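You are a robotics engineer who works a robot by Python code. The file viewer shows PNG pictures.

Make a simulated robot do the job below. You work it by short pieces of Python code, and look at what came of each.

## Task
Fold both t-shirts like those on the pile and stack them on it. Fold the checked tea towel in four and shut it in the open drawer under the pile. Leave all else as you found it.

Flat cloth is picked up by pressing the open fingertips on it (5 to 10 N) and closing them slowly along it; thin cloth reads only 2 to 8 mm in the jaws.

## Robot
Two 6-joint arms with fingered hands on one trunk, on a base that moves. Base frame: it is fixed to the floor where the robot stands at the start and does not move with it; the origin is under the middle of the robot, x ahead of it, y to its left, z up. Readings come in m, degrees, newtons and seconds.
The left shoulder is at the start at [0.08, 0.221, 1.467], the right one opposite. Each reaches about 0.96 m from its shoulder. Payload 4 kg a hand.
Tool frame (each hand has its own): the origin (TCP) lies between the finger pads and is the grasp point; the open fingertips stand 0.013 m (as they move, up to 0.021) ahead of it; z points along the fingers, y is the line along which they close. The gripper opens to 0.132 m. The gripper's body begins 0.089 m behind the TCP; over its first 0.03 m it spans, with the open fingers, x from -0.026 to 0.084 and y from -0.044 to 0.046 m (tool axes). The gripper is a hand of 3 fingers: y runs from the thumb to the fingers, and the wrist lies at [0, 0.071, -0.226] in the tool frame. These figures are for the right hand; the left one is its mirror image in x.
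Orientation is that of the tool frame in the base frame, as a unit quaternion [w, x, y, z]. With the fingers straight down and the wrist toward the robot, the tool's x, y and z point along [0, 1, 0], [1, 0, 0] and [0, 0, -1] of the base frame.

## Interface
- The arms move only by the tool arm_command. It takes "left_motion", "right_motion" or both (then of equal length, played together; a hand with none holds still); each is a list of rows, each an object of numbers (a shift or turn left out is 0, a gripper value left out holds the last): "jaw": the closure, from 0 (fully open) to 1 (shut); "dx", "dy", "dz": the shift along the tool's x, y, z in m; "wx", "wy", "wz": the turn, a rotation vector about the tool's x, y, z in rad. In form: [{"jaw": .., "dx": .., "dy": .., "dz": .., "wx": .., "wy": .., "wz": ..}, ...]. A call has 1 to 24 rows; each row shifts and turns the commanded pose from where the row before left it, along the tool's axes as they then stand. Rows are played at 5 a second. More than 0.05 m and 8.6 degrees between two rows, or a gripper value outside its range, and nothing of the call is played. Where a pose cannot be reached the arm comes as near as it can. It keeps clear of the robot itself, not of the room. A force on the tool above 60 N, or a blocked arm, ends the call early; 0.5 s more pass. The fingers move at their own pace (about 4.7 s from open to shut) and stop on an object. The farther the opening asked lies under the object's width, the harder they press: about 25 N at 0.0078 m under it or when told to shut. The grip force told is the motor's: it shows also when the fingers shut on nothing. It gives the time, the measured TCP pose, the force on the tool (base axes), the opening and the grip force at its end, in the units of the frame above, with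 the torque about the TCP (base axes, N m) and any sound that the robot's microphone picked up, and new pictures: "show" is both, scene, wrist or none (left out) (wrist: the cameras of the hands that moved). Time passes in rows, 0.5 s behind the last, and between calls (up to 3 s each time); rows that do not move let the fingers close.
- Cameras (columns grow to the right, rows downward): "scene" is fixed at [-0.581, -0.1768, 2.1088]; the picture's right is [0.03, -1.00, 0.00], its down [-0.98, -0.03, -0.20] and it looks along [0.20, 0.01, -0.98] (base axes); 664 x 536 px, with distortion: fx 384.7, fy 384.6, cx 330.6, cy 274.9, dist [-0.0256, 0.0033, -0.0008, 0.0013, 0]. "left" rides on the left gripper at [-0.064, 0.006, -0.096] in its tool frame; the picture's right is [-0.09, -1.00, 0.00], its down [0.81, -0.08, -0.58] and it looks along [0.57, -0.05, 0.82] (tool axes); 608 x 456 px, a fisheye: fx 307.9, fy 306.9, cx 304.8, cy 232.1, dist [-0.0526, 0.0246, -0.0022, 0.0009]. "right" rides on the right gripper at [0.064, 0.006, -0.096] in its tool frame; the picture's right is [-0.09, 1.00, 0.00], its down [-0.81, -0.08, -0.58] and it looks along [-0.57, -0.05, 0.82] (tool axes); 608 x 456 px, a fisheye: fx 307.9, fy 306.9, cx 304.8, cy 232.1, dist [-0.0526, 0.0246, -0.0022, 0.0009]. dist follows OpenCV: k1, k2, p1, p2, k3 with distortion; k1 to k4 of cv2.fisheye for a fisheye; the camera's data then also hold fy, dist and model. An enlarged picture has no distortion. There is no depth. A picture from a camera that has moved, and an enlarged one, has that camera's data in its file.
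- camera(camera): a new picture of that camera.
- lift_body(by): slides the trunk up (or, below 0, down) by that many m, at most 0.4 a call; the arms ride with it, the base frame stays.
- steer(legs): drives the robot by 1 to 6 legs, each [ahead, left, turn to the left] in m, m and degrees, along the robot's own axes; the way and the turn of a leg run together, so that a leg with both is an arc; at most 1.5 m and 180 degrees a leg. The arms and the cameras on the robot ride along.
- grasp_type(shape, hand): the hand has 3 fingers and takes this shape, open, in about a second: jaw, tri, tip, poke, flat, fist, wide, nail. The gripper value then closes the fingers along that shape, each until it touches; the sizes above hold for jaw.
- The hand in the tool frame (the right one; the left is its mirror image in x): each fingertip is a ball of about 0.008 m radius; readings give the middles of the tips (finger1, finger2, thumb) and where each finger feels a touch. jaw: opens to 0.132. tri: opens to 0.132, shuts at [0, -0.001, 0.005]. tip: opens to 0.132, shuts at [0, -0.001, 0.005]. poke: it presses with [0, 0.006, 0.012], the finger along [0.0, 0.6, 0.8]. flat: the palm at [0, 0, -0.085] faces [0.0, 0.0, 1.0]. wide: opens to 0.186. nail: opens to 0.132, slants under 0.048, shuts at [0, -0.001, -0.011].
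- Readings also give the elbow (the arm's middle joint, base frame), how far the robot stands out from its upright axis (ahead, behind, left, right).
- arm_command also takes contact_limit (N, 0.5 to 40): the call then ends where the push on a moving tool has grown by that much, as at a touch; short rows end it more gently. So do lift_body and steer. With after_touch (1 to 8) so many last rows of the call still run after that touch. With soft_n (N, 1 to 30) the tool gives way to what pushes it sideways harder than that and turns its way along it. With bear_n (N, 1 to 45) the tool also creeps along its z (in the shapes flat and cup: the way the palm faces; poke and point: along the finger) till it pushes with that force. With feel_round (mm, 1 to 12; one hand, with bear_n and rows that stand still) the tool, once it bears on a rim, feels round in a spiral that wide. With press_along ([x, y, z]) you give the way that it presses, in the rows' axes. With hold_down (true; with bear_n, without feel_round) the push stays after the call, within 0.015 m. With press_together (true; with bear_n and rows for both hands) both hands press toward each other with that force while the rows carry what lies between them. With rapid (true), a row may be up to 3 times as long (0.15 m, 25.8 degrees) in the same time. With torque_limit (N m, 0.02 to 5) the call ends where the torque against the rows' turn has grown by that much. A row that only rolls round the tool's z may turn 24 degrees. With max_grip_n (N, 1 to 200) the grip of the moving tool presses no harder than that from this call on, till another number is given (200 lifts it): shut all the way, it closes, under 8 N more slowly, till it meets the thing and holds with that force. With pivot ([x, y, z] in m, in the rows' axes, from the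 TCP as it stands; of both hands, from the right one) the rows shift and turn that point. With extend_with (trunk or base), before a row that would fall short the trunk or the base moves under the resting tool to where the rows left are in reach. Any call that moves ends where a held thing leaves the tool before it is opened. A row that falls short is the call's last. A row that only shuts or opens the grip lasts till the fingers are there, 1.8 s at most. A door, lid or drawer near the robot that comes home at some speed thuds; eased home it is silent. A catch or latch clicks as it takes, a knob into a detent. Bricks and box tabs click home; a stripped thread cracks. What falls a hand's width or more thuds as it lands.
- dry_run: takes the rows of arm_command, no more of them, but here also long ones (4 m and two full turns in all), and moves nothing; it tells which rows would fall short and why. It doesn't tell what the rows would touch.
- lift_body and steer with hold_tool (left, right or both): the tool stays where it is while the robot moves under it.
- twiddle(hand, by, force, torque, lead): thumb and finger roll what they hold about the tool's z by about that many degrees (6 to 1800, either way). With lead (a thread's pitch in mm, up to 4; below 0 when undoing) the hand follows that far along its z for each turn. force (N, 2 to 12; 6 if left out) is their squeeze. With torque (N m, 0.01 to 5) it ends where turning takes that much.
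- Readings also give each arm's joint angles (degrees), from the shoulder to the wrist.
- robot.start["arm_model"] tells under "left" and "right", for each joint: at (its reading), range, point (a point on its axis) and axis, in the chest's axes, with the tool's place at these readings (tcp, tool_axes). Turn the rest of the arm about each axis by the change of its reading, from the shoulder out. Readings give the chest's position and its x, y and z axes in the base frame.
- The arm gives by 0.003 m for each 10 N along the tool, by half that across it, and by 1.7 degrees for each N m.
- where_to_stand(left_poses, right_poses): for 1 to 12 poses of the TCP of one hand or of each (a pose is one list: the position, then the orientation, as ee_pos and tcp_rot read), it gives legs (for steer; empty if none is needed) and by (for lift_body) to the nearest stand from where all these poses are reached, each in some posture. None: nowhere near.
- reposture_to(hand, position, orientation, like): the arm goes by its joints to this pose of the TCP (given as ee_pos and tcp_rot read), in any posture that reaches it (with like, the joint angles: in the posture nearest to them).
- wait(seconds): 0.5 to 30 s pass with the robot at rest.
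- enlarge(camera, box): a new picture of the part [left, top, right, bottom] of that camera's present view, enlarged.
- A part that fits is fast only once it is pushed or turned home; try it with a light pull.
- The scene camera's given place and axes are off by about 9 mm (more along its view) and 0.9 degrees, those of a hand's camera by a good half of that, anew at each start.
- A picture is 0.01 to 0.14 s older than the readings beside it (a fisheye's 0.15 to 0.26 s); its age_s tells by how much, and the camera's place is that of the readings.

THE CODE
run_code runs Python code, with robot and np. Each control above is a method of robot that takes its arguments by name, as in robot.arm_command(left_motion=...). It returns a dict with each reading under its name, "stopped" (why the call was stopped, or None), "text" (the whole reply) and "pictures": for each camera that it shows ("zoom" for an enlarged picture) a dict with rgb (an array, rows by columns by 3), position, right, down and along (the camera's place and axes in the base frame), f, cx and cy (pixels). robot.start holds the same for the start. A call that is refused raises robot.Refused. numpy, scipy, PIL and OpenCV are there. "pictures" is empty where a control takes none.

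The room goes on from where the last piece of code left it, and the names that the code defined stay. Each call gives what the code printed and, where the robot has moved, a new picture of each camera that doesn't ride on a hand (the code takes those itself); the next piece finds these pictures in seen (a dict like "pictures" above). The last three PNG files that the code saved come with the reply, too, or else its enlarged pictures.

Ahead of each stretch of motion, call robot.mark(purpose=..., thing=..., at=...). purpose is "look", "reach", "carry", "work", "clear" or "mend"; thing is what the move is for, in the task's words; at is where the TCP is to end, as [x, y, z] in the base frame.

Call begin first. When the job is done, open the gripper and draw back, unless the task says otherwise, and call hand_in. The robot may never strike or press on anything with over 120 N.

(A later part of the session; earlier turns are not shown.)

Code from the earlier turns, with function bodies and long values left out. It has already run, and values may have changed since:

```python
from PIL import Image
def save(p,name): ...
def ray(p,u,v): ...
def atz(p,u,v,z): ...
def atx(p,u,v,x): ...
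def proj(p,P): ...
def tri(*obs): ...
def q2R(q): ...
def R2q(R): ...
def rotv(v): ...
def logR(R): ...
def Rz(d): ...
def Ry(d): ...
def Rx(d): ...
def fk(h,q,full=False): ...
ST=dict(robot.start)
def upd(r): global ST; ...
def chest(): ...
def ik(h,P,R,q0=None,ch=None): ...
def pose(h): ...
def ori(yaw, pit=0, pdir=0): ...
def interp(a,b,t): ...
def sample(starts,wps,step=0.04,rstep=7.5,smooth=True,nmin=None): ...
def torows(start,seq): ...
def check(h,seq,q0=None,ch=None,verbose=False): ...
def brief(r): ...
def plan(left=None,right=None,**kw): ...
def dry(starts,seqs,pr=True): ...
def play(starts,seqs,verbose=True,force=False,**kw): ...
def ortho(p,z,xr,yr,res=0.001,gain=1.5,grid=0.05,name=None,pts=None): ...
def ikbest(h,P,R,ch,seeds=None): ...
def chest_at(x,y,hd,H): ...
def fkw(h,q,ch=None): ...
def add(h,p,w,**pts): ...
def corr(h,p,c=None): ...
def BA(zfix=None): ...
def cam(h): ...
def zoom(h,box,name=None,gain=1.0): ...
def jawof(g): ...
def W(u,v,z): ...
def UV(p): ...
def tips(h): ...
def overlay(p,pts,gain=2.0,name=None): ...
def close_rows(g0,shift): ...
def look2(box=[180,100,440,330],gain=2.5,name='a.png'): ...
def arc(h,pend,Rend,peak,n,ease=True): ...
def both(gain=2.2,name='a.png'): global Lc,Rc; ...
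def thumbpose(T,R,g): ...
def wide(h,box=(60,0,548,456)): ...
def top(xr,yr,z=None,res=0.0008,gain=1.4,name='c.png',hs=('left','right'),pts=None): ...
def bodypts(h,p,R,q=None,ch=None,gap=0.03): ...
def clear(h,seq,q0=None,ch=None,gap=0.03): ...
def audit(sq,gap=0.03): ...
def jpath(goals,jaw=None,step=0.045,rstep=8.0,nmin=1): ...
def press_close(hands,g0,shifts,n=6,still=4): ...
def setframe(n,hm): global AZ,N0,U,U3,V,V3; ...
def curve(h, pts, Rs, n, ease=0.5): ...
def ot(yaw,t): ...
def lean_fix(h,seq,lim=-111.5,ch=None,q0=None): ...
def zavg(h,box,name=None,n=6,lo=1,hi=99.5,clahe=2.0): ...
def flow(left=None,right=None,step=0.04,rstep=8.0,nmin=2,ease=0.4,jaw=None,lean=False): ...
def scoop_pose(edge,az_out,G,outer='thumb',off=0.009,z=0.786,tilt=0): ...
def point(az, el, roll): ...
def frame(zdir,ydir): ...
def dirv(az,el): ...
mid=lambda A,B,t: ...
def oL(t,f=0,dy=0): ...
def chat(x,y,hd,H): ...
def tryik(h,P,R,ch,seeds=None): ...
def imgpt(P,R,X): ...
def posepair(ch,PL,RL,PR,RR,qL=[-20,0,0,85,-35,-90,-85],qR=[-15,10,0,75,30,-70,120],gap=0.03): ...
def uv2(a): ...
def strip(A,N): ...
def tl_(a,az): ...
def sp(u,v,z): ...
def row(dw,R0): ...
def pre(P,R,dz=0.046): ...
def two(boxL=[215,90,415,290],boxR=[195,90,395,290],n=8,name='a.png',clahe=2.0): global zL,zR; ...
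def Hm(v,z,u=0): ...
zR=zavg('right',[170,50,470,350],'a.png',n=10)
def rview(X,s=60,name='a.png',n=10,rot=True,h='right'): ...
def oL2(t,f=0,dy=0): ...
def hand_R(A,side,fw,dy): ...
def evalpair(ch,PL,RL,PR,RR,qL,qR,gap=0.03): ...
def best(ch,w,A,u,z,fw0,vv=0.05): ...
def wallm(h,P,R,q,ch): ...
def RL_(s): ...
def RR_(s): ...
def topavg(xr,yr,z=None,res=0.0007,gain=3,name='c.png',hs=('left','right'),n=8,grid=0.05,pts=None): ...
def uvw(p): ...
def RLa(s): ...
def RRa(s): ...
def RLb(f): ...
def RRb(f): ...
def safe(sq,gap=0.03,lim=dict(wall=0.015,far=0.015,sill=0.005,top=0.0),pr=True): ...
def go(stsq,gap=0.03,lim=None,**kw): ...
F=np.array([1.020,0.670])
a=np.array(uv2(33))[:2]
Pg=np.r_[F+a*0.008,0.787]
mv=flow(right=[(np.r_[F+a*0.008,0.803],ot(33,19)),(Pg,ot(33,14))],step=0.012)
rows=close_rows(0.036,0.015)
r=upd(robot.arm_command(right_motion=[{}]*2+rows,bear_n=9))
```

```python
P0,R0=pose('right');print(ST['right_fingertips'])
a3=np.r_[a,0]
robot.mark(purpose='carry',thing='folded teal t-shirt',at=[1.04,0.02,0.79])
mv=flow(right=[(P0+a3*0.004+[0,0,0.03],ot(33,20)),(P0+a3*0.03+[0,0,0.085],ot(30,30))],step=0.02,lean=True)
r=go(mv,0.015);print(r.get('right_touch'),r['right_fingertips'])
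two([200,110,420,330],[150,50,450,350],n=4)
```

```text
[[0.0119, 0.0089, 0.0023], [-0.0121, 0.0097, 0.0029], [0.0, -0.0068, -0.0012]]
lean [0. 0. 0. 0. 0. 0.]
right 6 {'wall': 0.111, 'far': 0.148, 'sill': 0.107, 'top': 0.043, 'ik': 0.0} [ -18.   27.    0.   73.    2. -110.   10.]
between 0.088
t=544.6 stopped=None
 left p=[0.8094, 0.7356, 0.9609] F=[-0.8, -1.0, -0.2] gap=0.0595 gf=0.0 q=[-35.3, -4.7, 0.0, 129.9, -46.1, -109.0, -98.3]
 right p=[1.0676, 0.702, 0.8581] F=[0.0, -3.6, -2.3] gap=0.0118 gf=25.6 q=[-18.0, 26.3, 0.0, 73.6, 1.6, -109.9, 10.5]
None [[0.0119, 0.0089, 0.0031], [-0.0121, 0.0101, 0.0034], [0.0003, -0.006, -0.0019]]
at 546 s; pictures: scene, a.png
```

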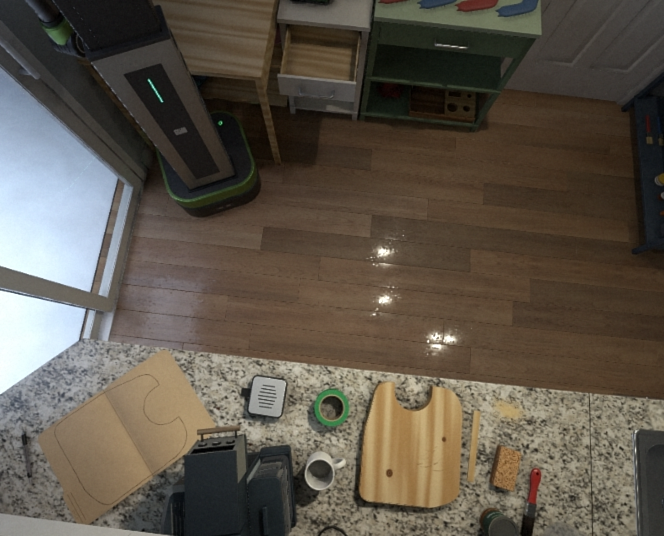

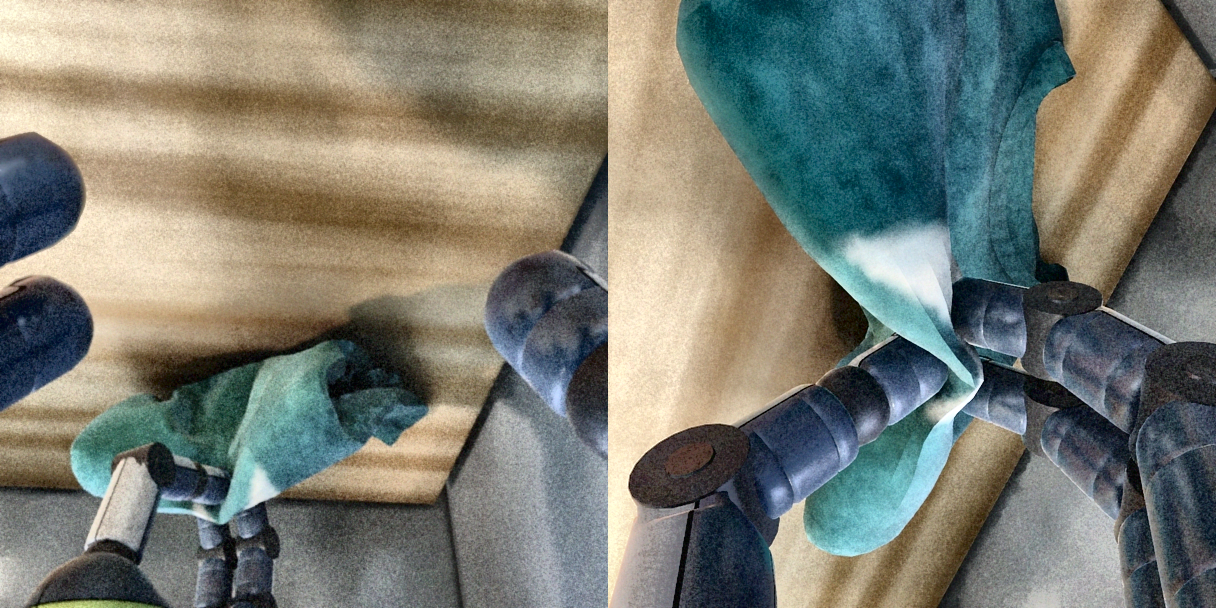

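```python
mv=flow(right=[([1.085,0.712,0.95],ori(20,36,33)),([1.07,0.655,1.02],ori(-25,34,33)),([1.03,0.53,1.045],ori(-67,20,25))],step=0.03,rstep=6,lean=True)
print(check('right',mv[1]['right']))
r=go(mv,0.012);print(r['right_fingertips'])
both(2.2)
```

```text
lean [0. 2. 2. 4. 4. 6. 6. 6. 8. 8. 8. 8. 6. 6. 4. 4. 4. 4. 4. 4. 4. 4. 4. 4. 4. 4.]
(0.0, np.float64(5.9), array([   7.,   12.,    0.,  124.,   47., -110.,  101.]), array([ -18.,   12.,    0.,   75.,    3., -111.,   11.]), array([   7.,   27.,    0.,  124.,   47., -110.,  101.]))
right 26 {'wall': 0.108, 'far': 0.138, 'sill': 0.088, 'top': 0.109, 'ik': 0.0} [   7.   12.    0.  124.   47. -110.  101.]
between 0.099
t=553.1 stopped=None
 left p=[0.8094, 0.735, 0.9609] F=[-0.7, -0.9, 0.0] gap=0.0595 gf=0.0 q=[-35.3, -4.7, 0.0, 129.9, -46.1, -108.9, -98.3]
 right p=[1.0305, 0.5285, 1.0449] F=[-0.3, -2.9, -1.4] gap=0.0112 gf=24.4 q=[7.2, 12.3, 0.0, 124.0, 47.7, -110.6, 100.5]
[[0.0119, 0.0078, 0.003], [-0.0121, 0.0101, 0.0034], [0.0003, -0.006, -0.0019]]
at 553 s; pictures: scene, a.png
```

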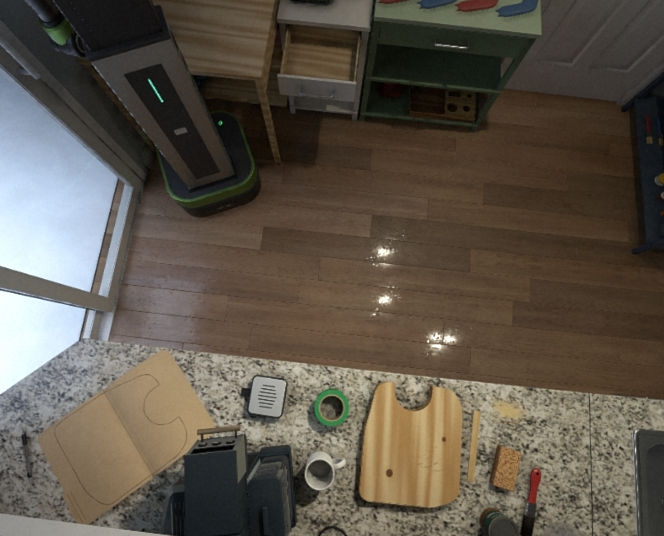

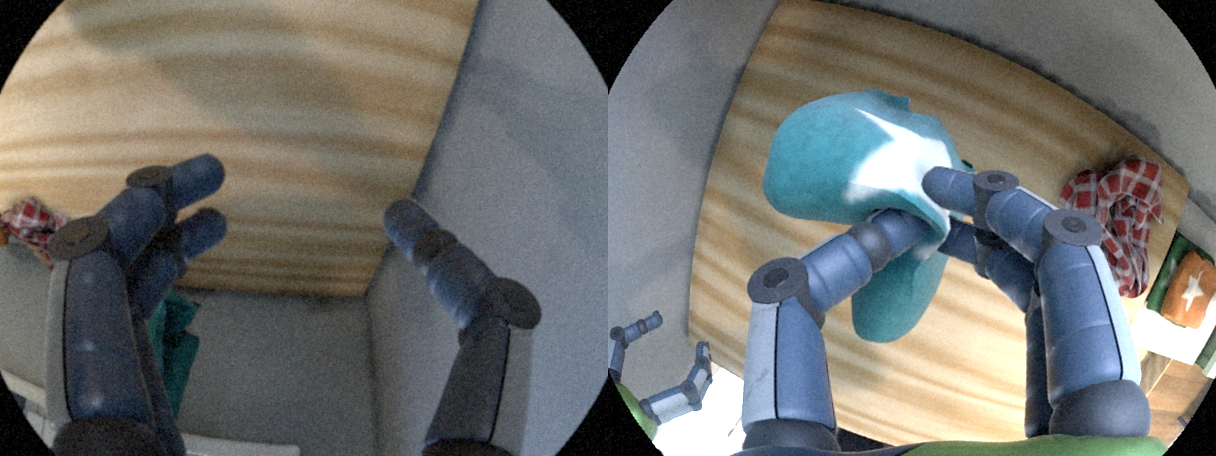

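```python
two([100,256,300,456],[130,60,430,360],n=6)
for uv in [(300,110),(215,105)]: pass
```

```text
at 555 s; pictures: a.png
```

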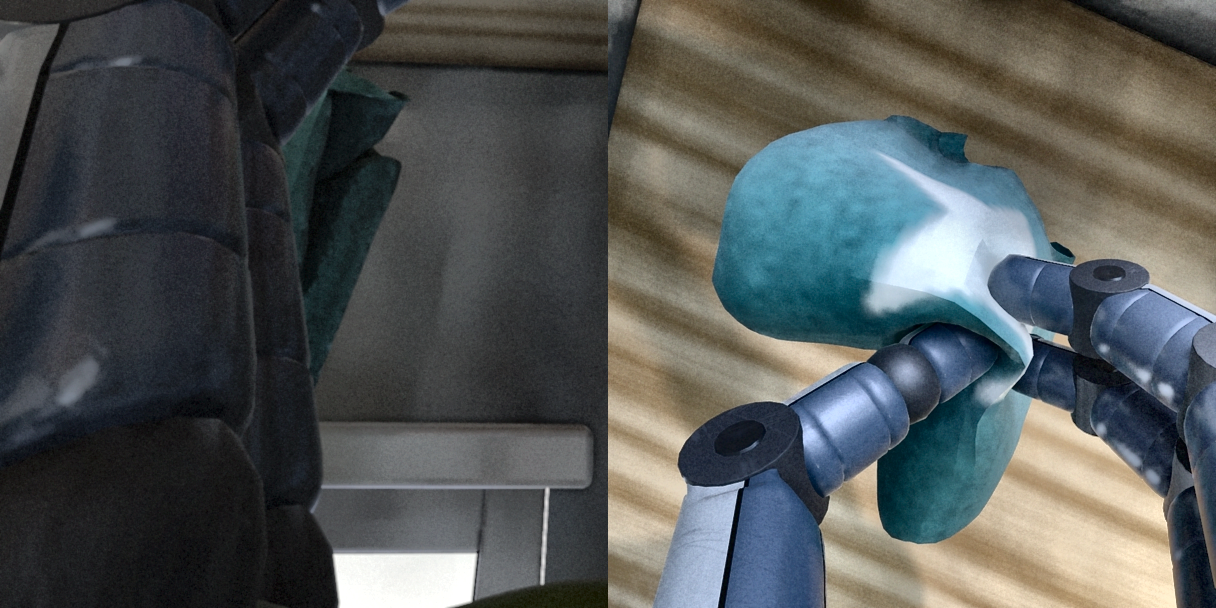

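```python
r=upd(robot.steer(legs=[[-0.032,-0.045,-26]]));brief(r);print(r['robot x, y, heading'],r['chest position'])
both(2.2)
```

```text
t=556.4 stopped=None
 left p=[0.8515, 0.5054, 0.9605] F=[-1.3, -0.1, 0.1] gap=0.0595 gf=0.1 q=[-35.2, -4.6, 0.0, 129.8, -46.1, -108.9, -98.3]
 right p=[0.9604, 0.2237, 1.0445] F=[-1.1, -2.6, -1.0] gap=0.0112 gf=25.4 q=[7.0, 12.3, 0.0, 123.9, 47.5, -110.3, 100.8]
[0.4247, 0.4553, -4.1] [0.4266, 0.4532, 1.3879]
at 557 s; pictures: scene, a.png
```

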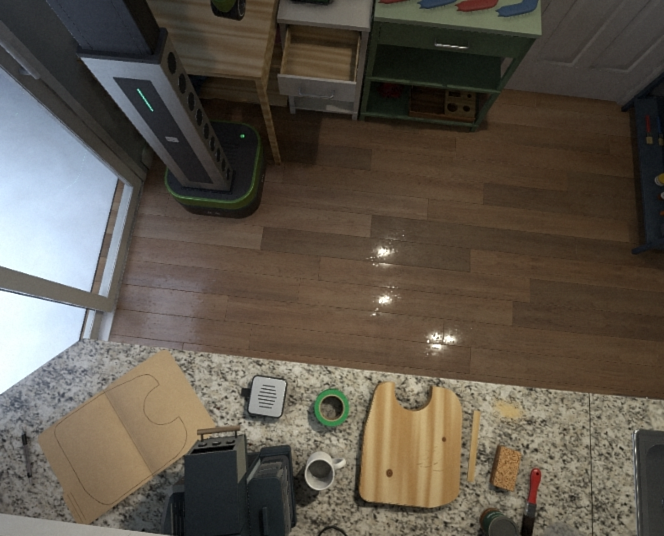

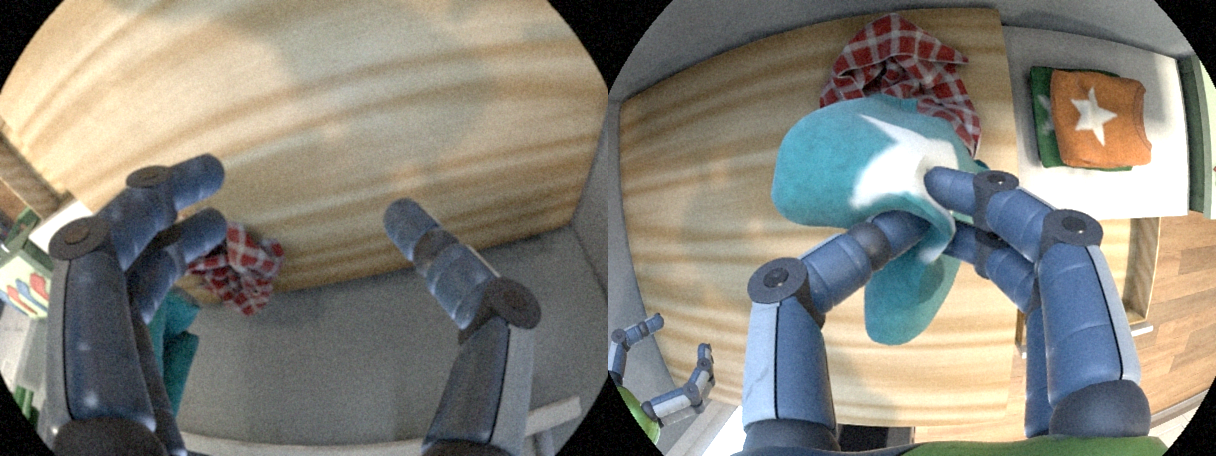

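```python
two([110,260,260,410],[400,40,570,210],n=8)
P0,R0=pose('right')
def ray(p,u,v):
    X=atz(p,u,v,0.5);c=np.array(p['position']);d=X-c;return c,d/np.linalg.norm(d)
topavg((0.90,1.20),(-0.22,0.12),z=0.755,res=0.0005,gain=1.1,hs=('right',),n=4)
```

```text
at 559 s; pictures: a.png, c.png
```

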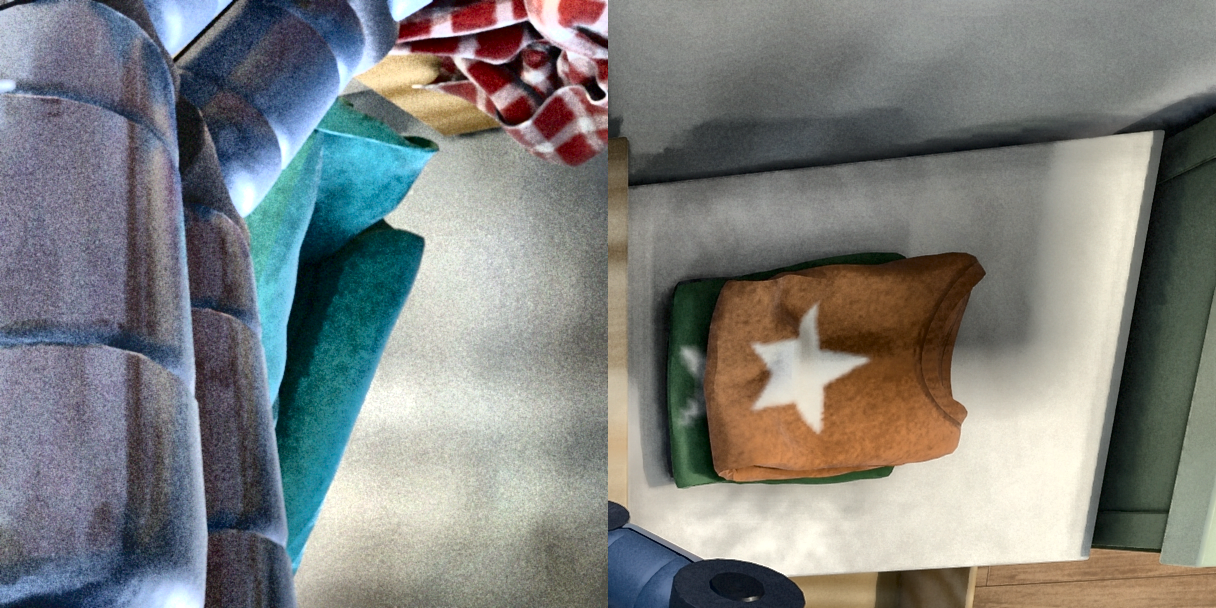

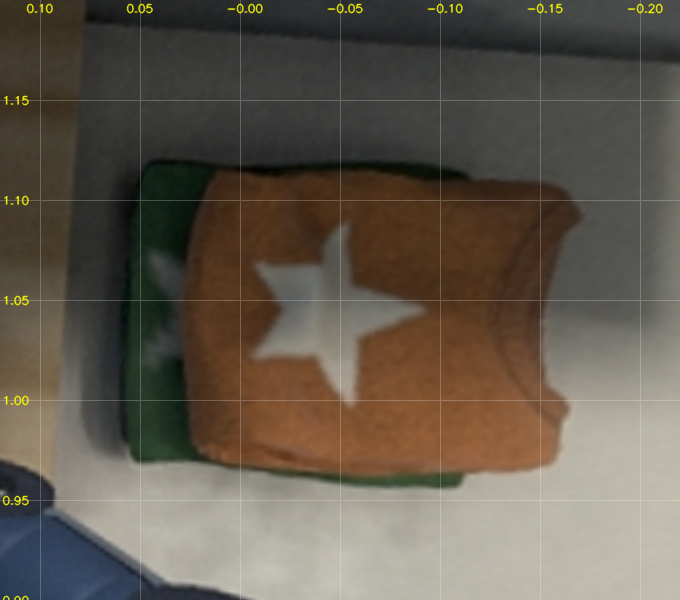

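```python
for uv in [(345,98),(440,148),(385,222),(425,238),(318,135)]:
    X=atz(zL,uv[0],uv[1],0.9);c=np.array(zL['position']);d=X-c
    out=[]
    for D in (0.30,0.35,0.40):
        Y=c+d*D/np.linalg.norm(d[:2]);out.append(Y.round(3).tolist())
    print(uv,out)
print(c,P0)
z=zavg('right',[130,60,430,360],'a.png',n=6)
ch=chest()
for H in (1.387,1.34,1.30):
    c_=(np.r_[ch[0][:2],H],ch[1])
    print(H,[tryik('right',P,R,c_)[-1:] for P,R in [([1.04,-0.13,0.95],tl_(12,-20)@ori(-93)),([1.04,-0.13,0.95],tl_(20,-50)@ori(-93)),([1.04,-0.04,0.88],ot(-93,12)),([1.04,0.02,0.785],ot(-93,22))]])
```

```text
Traceback (most recent call last):
  File "code240", line 4, in ray
    X=atz(p,u,v,0.5);c=np.array(p['position']);d=X-c;return c,d/np.linalg.norm(d)
  File "code3", line 17, in atz
    d=ray(p,u,v); o=np.array(p['position']); return o+d*(z-o[2])/d[2]
  File "code240", line 4, in ray
    X=atz(p,u,v,0.5);c=np.array(p['position']);d=X-c;return c,d/np.linalg.norm(d)
  File "code3", line 17, in atz
    d=ray(p,u,v); o=np.array(p['position']); return o+d*(z-o[2])/d[2]
RecursionError: maximum recursion depth exceeded
at 559 s; pictures: none, as the robot has not moved
```

```python
import linecache
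src=''.join(linecache.getlines('code3'))
i=src.index('def ray');j=src.index('def atz');exec(src[i:j])
for uv in [(345,98),(440,148),(385,222),(425,238),(318,135)]:
    d=ray(zL,*uv);c=np.array(zL['position'])
    print(uv,[(c+d*D/np.linalg.norm(d[:2])).round(3).tolist() for D in (0.30,0.35,0.40)])
print(c,P0)
z=zavg('right',[130,60,430,360],'a.png',n=6)
ch=chest()
for H in (1.387,1.34,1.30):
    c_=(np.r_[ch[0][:2],H],ch[1])
    print(H,[tryik('right',P,R,c_)[-1:] for P,R in [([1.04,-0.13,0.95],tl_(12,-20)@ori(-93)),([1.04,-0.13,0.95],tl_(20,-50)@ori(-93)),([1.04,-0.04,0.88],ot(-93,12)),([1.04,0.02,0.785],ot(-93,22))]])
```

```text
(345, 98) [[0.952, 0.299, 0.899], [0.982, 0.259, 0.876], [1.012, 0.219, 0.854]]
(440, 148) [[0.98, 0.323, 0.911], [1.014, 0.286, 0.89], [1.049, 0.25, 0.87]]
(385, 222) [[0.971, 0.315, 0.94], [1.004, 0.277, 0.924], [1.037, 0.239, 0.908]]
(425, 238) [[0.981, 0.324, 0.943], [1.016, 0.288, 0.928], [1.051, 0.252, 0.913]]
(318, 135) [[0.949, 0.297, 0.914], [0.978, 0.256, 0.894], [1.007, 0.215, 0.874]]
[0.7734 0.5402 1.0342] [0.9604 0.2237 1.0445]
1.387 [[[35, 49, 0, 49, 37, -109, 59]], [[33, 41, 0, 63, 29, -107, 60]], [[24, 42, 0, 52, 26, -104, 69]], [[15, 36, 0, 46, 17, -87, 73]]]
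1.34 [[[35, 49, 0, 55, 39, -115, 63]], [[33, 43, 0, 68, 31, -113, 63]], [[24, 42, 0, 59, 27, -111, 73]], [[15, 34, 0, 57, 17, -96, 75]]]
1.3 [[], [], [], [[15, 34, 0, 65, 18, -103, 77]]]
at 559 s; pictures: a.png
```

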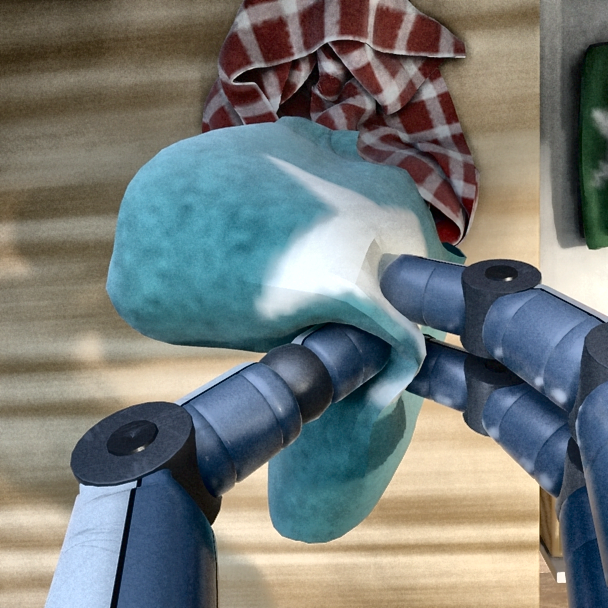

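```python
mv=flow(left=[([0.96,0.40,0.96],ori(-152,16,-55))],
        right=[([1.005,0.05,1.03],ori(-93,20,-30)),([1.038,-0.135,0.965],ot(-93,22))],step=0.028,rstep=6,lean=True,jaw={'left':0.07})
print(check('right',mv[1]['right']));print(check('left',mv[1]['left']))
robot.mark(purpose='carry',thing='folded teal t-shirt',at=[1.04,0.02,0.79])
r=go(mv,0.03);print(r['right_fingertips'])
both(2.0)
```

```text
lean [0. 0. 0. 0. 0. 0. 0. 0. 0. 0. 0. 0. 0. 0. 0. 0.]
lean [ 3.  5.  7.  8. 10. 10. 12. 12. 14. 14. 14. 12. 11.  9.  8.  6.]
(0.0, np.float64(6.7), array([  28.,   43.,    0.,   63.,   16., -108.,   65.]), array([   9.,   12.,    0.,   63.,   16., -111.,   65.]), array([  28.,   43.,    0.,  123.,   47., -108.,   97.]))
(0.0, np.float64(1.6), array([ -32.,   12.,    0.,  110.,  -31.,  -88., -118.]), array([ -35.,   -4.,    0.,  110.,  -45., -108., -118.]), array([-32.,  12.,   0., 129., -31., -88., -99.]))
left 16 {'wall': 0.175, 'far': 0.222, 'sill': 0.172, 'top': 0.174, 'ik': 0.0} [ -32.   12.    0.  110.  -31.  -88. -118.]
right 16 {'wall': 0.604, 'far': 0.081, 'sill': 0.031, 'top': 0.193, 'ik': 0.0} [  28.   43.    0.   63.   16. -108.   65.]
between 0.201
t=563.1 stopped=None
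 left p=[0.9589, 0.3982, 0.9604] F=[-1.2, -0.2, 0.3] gap=0.0691 gf=0.1 q=[-32.2, 11.4, 0.0, 110.5, -30.7, -88.4, -118.4]
 right p=[1.0368, -0.1367, 0.9652] F=[-0.7, 0.5, 0.1] gap=0.0096 gf=25.4 q=[28.1, 42.8, 0.0, 63.9, 16.6, -108.8, 65.5]
[[0.012, 0.0095, 0.0039], [-0.0121, 0.0101, 0.0034], [0.0001, -0.0047, -0.002]]
at 563 s; pictures: scene, a.png
```

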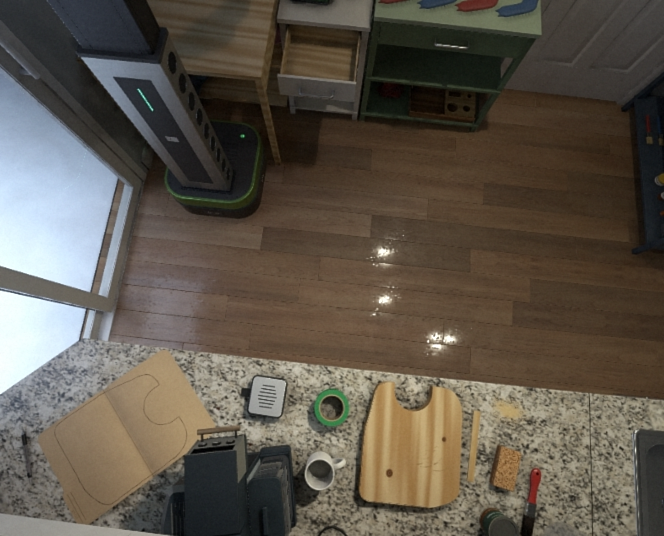

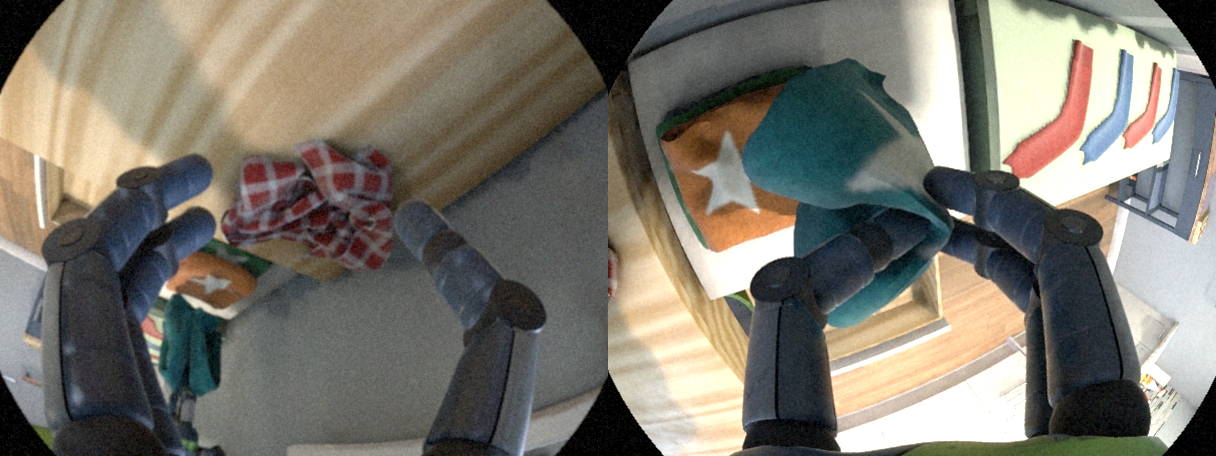

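```python
two([115,240,295,420],[100,30,400,330],n=10)
im=Image.open('a.png');L_=im.crop((0,0,608,608)).rotate(180);im.paste(L_,(0,0));im.save('a.png')
```

```text
at 565 s; pictures: a.png
```

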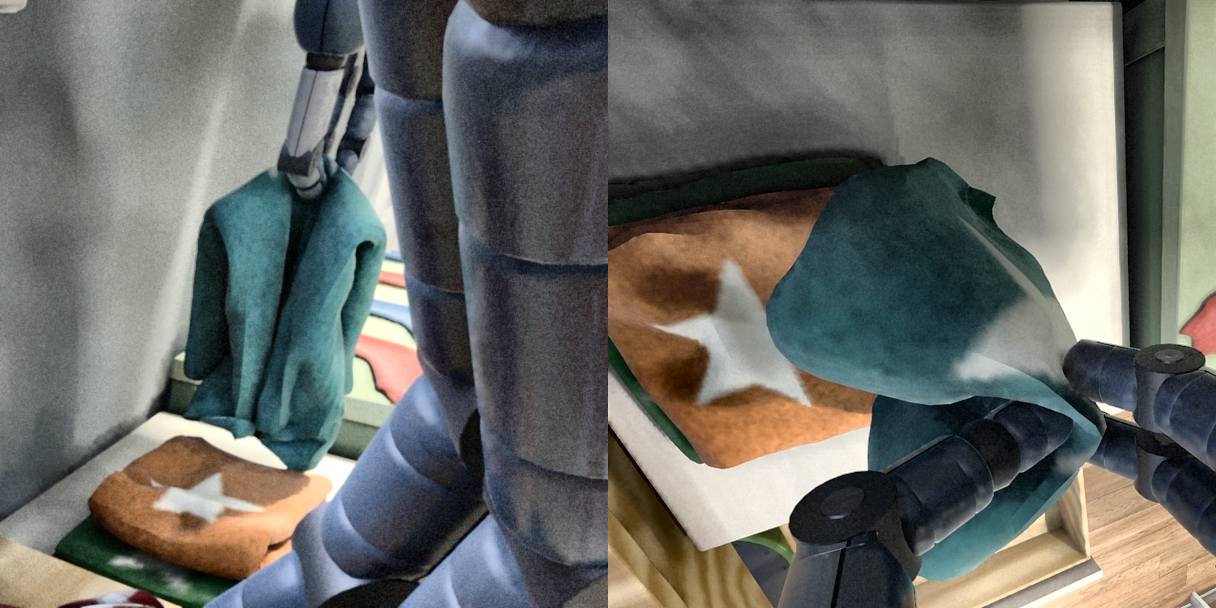

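```python
def aty(p,u,v,y):
    d=ray(p,u,v);o=np.array(p['position']);return o+d*(y-o[1])/d[1]
for n_,uv in dict(hemR=(310,468),hemL=(188,415),hemM=(245,435),shL=(195,378),shR=(350,392),cornL=(208,215),cornR=(382,238),pinch=(305,195),orangeFold=(160,548),orangeC=(200,470)).items():
    print(n_,[aty(zL,607-uv[0],607-uv[1],y).round(3).tolist() for y in (-0.08,-0.12,-0.16)])
print(tri((zL,607-195,607-378),(zR,930-608,160)))
print(tri((zL,607-208,607-215),(zR,768-608,318)))
print(tri((zL,607-188,607-415),(zR,870-608,168)))
```

```text
hemR [[0.974, -0.08, 0.794], [0.979, -0.12, 0.777], [0.984, -0.16, 0.759]]
hemL [[1.073, -0.08, 0.813], [1.085, -0.12, 0.797], [1.097, -0.16, 0.781]]
hemM [[1.026, -0.08, 0.808], [1.035, -0.12, 0.791], [1.043, -0.16, 0.775]]
shL [[1.073, -0.08, 0.842], [1.085, -0.12, 0.828], [1.097, -0.16, 0.814]]
shR [[0.964, -0.08, 0.854], [0.968, -0.12, 0.84], [0.972, -0.16, 0.827]]
cornL [[1.085, -0.08, 0.951], [1.098, -0.12, 0.945], [1.11, -0.16, 0.939]]
cornR [[0.975, -0.08, 0.947], [0.979, -0.12, 0.941], [0.984, -0.16, 0.935]]
pinch [[1.026, -0.08, 0.966], [1.034, -0.12, 0.962], [1.043, -0.16, 0.957]]
orangeFold [[1.075, -0.08, 0.689], [1.087, -0.12, 0.664], [1.099, -0.16, 0.639]]
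orangeC [[1.055, -0.08, 0.771], [1.065, -0.12, 0.752], [1.076, -0.16, 0.732]]
(array([ 1.1032, -0.1567,  0.8148]), [0.0073, 0.0073])
(array([ 1.0821, -0.0797,  0.951 ]), [0.0026, 0.0026])
(array([ 1.101 , -0.1315,  0.7914]), [0.0124, 0.0124])
at 565 s; pictures: none, as the robot has not moved
```

```python
wp=[([1.038,-0.158,0.950],ot(-93,24)),([1.039,-0.150,0.930],ot(-93,24)),([1.041,-0.105,0.902],ot(-93,22)),([1.043,-0.05,0.868],ot(-93,19)),([1.045,-0.015,0.835],ot(-93,16))]
mv=flow(right=wp,step=0.016,rstep=5,lean=True,ease=0.3)
print(check('right',mv[1]['right']))
r=go(mv,0.012)
def two180(bL,bR,n=8):
    two(bL,bR,n=n);im=Image.open('a.png');L_=im.crop((0,0,608,608)).rotate(180);im.paste(L_,(0,0));im.save('a.png')
two180([145,220,285,360],[110,20,490,400])
```

```text
lean [0. 0. 0. 0. 0. 0. 0. 0. 0. 0. 0. 0. 0. 0. 0. 0. 0.]
(0.0, np.float64(5.0), array([ 20.,  39.,   0.,  49.,  22., -96.,  70.]), array([  20.,   39.,    0.,   46.,   14., -108.,   63.]), array([ 29.,  50.,   0.,  59.,  22., -96.,  70.]))
right 17 {'wall': 0.702, 'far': 0.071, 'sill': 0.021, 'top': 0.285, 'ik': 0.0} [ 20.  39.   0.  49.  22. -96.  70.]
between 0.205
t=569.1 stopped=None
 left p=[0.9591, 0.398, 0.9602] F=[-1.4, -0.3, 0.3] gap=0.0691 gf=0.1 q=[-32.3, 11.4, 0.0, 110.5, -30.7, -88.4, -118.3]
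 right p=[1.0454, -0.0144, 0.8348] F=[-0.5, 0.1, 1.0] gap=0.0096 gf=25.4 q=[19.8, 39.0, 0.0, 49.4, 22.3, -97.0, 69.8]
at 571 s; pictures: scene, a.png
```

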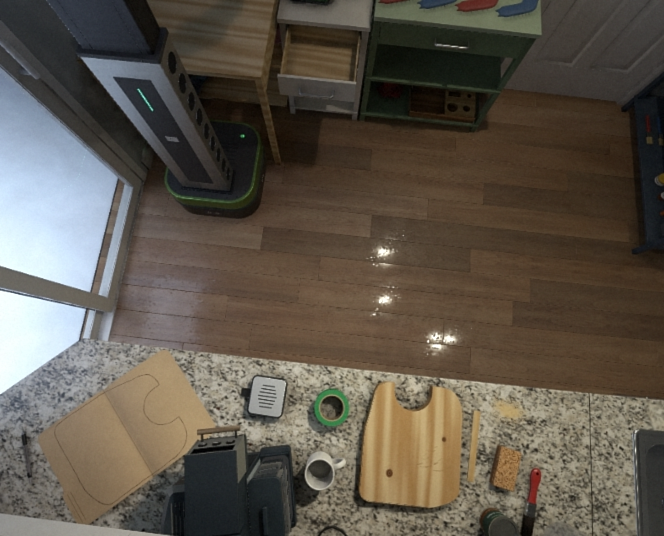

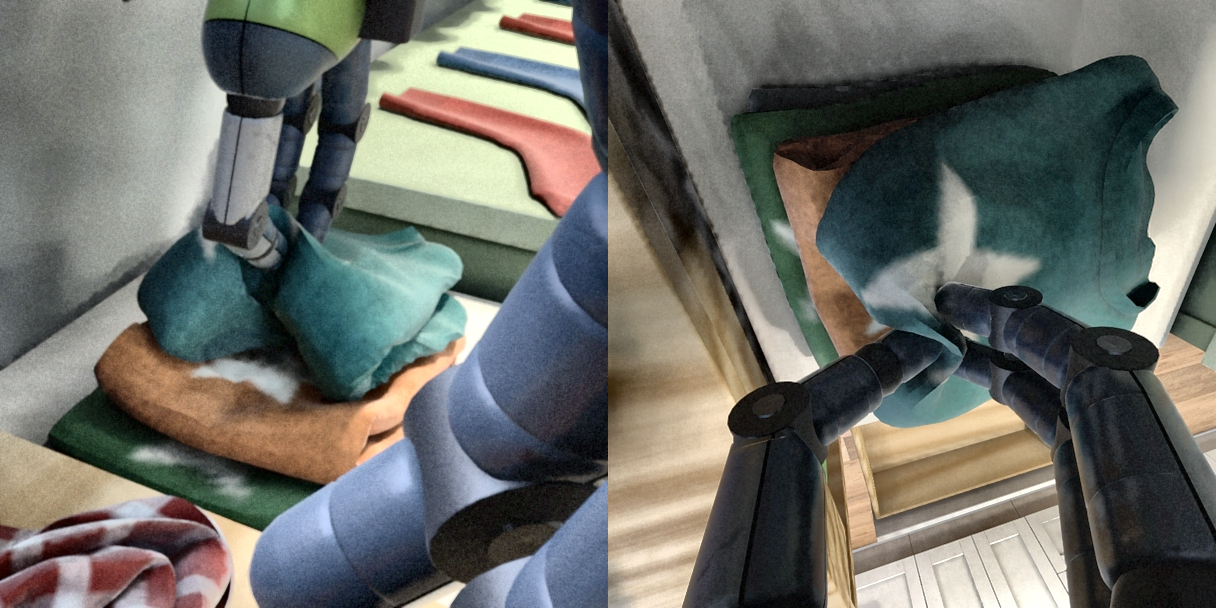

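```python
for n_,uv,z in [('collarFar',(1177,108),0.78),('shFar',(1135,58),0.775),('collarNear',(1158,290),0.79),('collarMid',(1150,190),0.785),('orFoldFar',(775,150),0.755),('greenFar',(733,118),0.735)]:
    print(n_,atz(zR,uv[0]-608,uv[1],z).round(3))
print(tri((zL,607-140,607-295),(zR,850-608,165)),tri((zL,607-412,607-230),(zR,1158-608,290)))
for uv in [(340,398),(190,362)]: print(atz(zL,607-uv[0],607-uv[1],0.762).round(3))
```

```text
collarFar [ 1.1   -0.166  0.78 ]
shFar [ 1.121 -0.141  0.775]
collarNear [ 1.005 -0.178  0.79 ]
collarMid [ 1.066 -0.157  0.785]
orFoldFar [1.11  0.023 0.755]
greenFar [1.124 0.038 0.735]
(array([ 1.1009, -0.0051,  0.8007]), [0.0022, 0.0022]) (array([ 1.0091, -0.1693,  0.7983]), [0.0017, 0.0017])
[ 0.998 -0.032  0.762]
[ 1.074 -0.026  0.762]
at 571 s; pictures: none, as the robot has not moved
```

```python
wp=[([1.045,0.004,0.820],ot(-93,6)),([1.044,0.017,0.80],ot(-93,-2)),([1.043,0.021,0.782],ot(-93,-2))]
mv=flow(right=wp,step=0.01,rstep=4,lean=True,ease=0.3)
print(check('right',mv[1]['right']))
r=go(mv,0.012)
two180([145,220,285,360],[110,20,490,400])
```

```text
lean [0. 0. 0. 0. 0. 0. 0. 0. 2. 2.]
(0.0, np.float64(7.1), array([ 23.,  49.,   0.,  19.,  38., -87.,  56.]), array([ 20.,  40.,   0.,  19.,  24., -97.,  56.]), array([ 24.,  49.,   0.,  47.,  38., -87.,  69.]))
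right 10 {'wall': 0.704, 'far': 0.074, 'sill': 0.058, 'top': 0.055, 'ik': 0.0} [ 23.  49.   0.  19.  38. -87.  56.]
between 0.205
t=577.2 stopped=None
 left p=[0.9591, 0.3981, 0.9601] F=[-1.1, -0.2, 0.1] gap=0.0691 gf=0.1 q=[-32.3, 11.4, 0.0, 110.5, -30.7, -88.4, -118.3]
 right p=[1.0441, 0.0203, 0.7821] F=[-0.5, -1.2, 2.6] gap=0.0096 gf=25.6 q=[23.5, 47.5, 0.0, 22.2, 38.0, -88.2, 57.2]
at 580 s; pictures: scene, a.png
```

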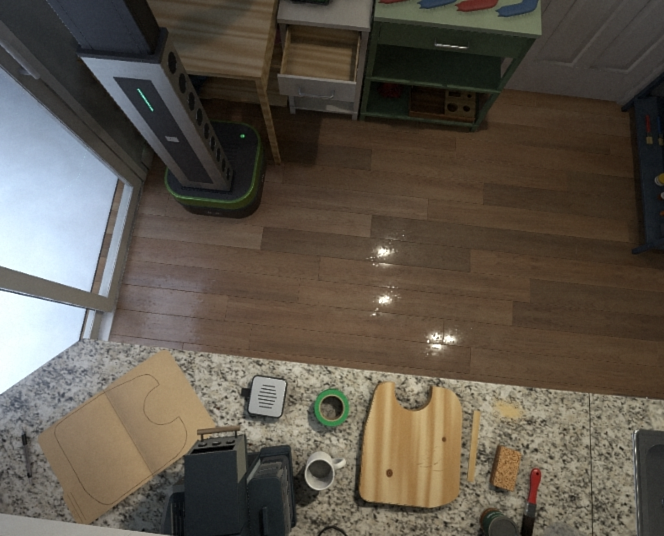

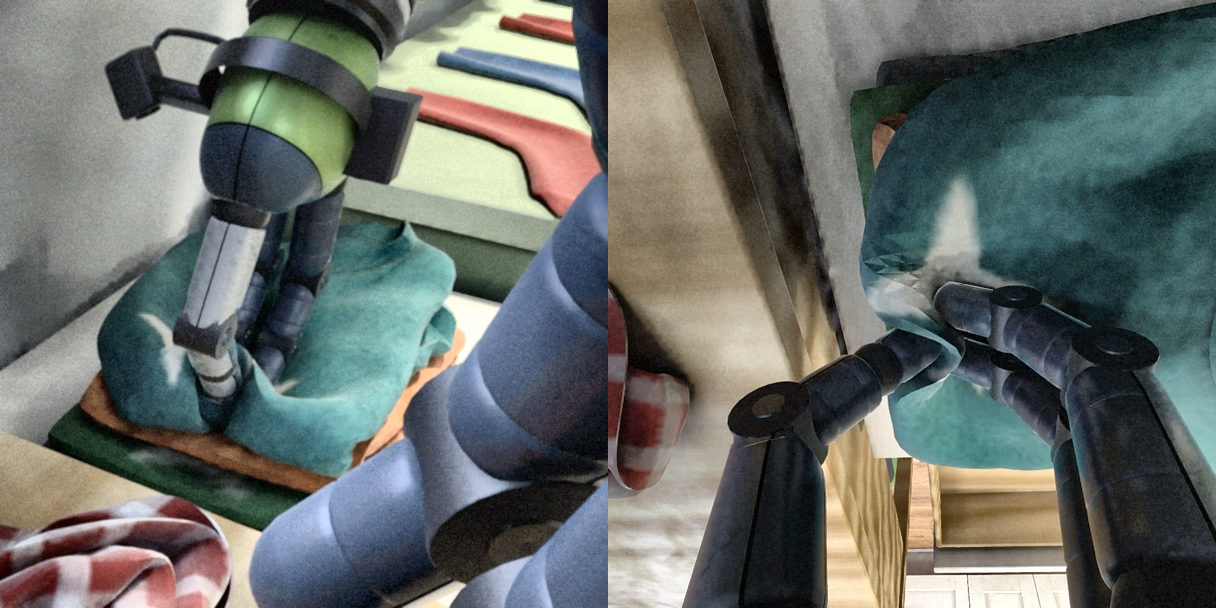

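```python
robot.mark(purpose='clear',thing='folded teal t-shirt',at=[1.03,0.06,0.90])
P0,R0=pose('right')
st_,sq_=plan(right=[(P0+[0,0.011,0.002],R0,jawof(0.034))],step=0.003)
for x in sq_['right']: x[2]=jawof(0.034)
sq_['right']+=[[sq_['right'][-1][0],R0,jawof(0.034)]]*1
e=sq_['right'][-1][0]
for d in ([0,0.006,0.006],[0,0.014,0.013],[0,0.022,0.022],[-0.002,0.028,0.04],[-0.005,0.03,0.065],[-0.009,0.03,0.09]):
    sq_['right'].append([e+d,tl_(d[2]*110,-20)@R0,jawof(0.034)])
print(check('right',sq_['right']))
r=go((st_,sq_),0.034)
two180([145,220,285,360],[170,70,510,410])
```

```text
(0.0, np.float64(9.4), array([  21.,   27.,    0.,   74.,   41., -103.,   73.]), array([  20.,   27.,    0.,   21.,   38., -103.,   57.]), array([ 23.,  48.,   0.,  74.,  41., -88.,  73.]))
right 11 {'wall': 0.683, 'far': 0.081, 'sill': 0.067, 'top': 0.055, 'ik': 0.0} [  21.   27.    0.   74.   41. -103.   73.]
between 0.211
t=582.7 stopped=None
 left p=[0.9594, 0.3981, 0.9603] F=[-1.1, -0.2, 0.3] gap=0.0691 gf=0.0 q=[-32.3, 11.5, 0.0, 110.4, -30.7, -88.4, -118.4]
 right p=[1.0341, 0.0627, 0.874] F=[-0.7, -0.6, -0.2] gap=0.0341 gf=0.1 q=[20.4, 26.4, 0.0, 74.9, 40.8, -103.3, 73.5]
at 583 s; pictures: scene, a.png
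```

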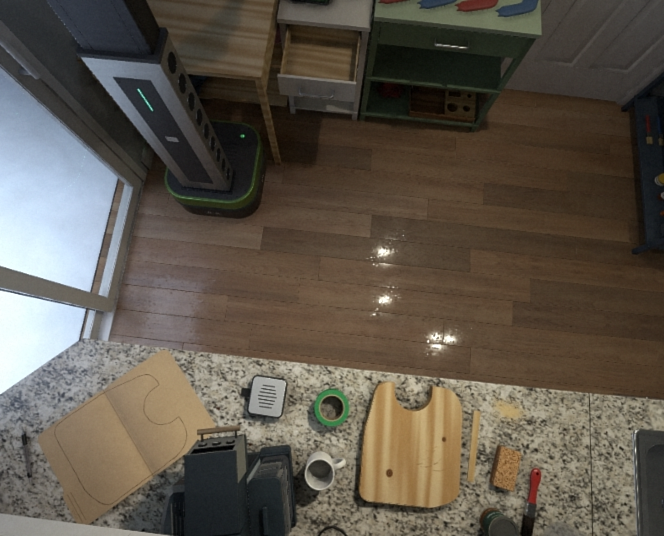

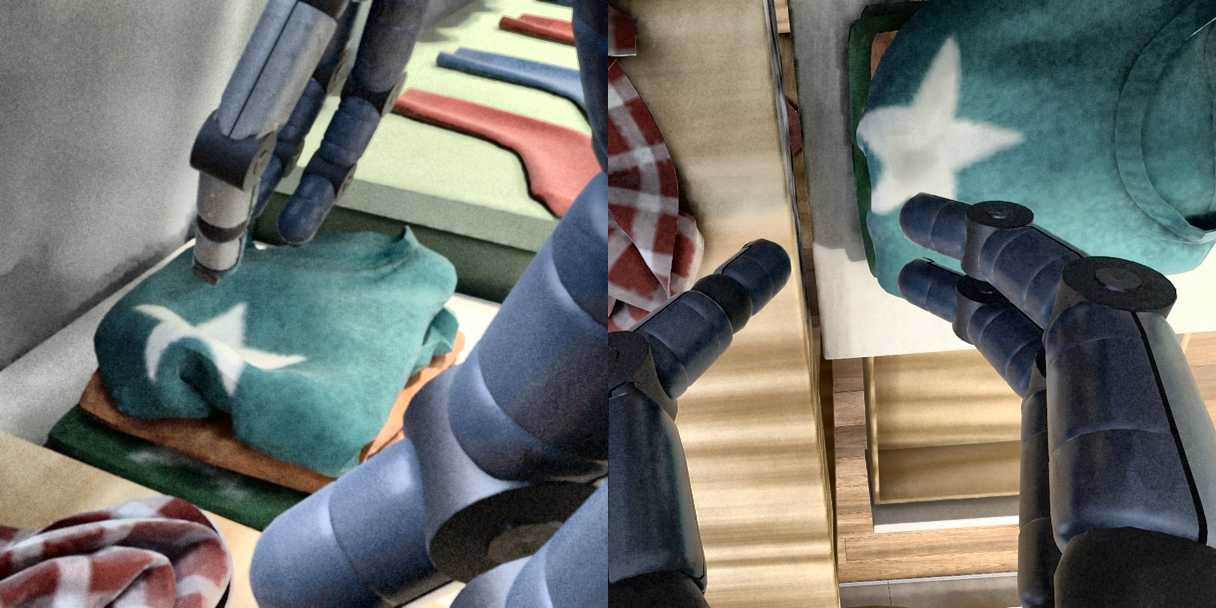

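```python
topavg((0.92,1.18),(-0.20,0.10),z=0.78,res=0.0005,gain=1.3,hs=('right',),n=6,name='c.png')
zL=zavg('left',[175,235,285,345],'b.png',n=12);Image.open('b.png').rotate(180).resize((1000,1000),Image.LANCZOS).save('b.png')
zR=zavg('right',[260,0,560,300],'a.png',n=8);Image.open('a.png').resize((1000,1000),Image.LANCZOS).save('a.png')
```

```text
at 583 s; pictures: c.png, b.png, a.png
```

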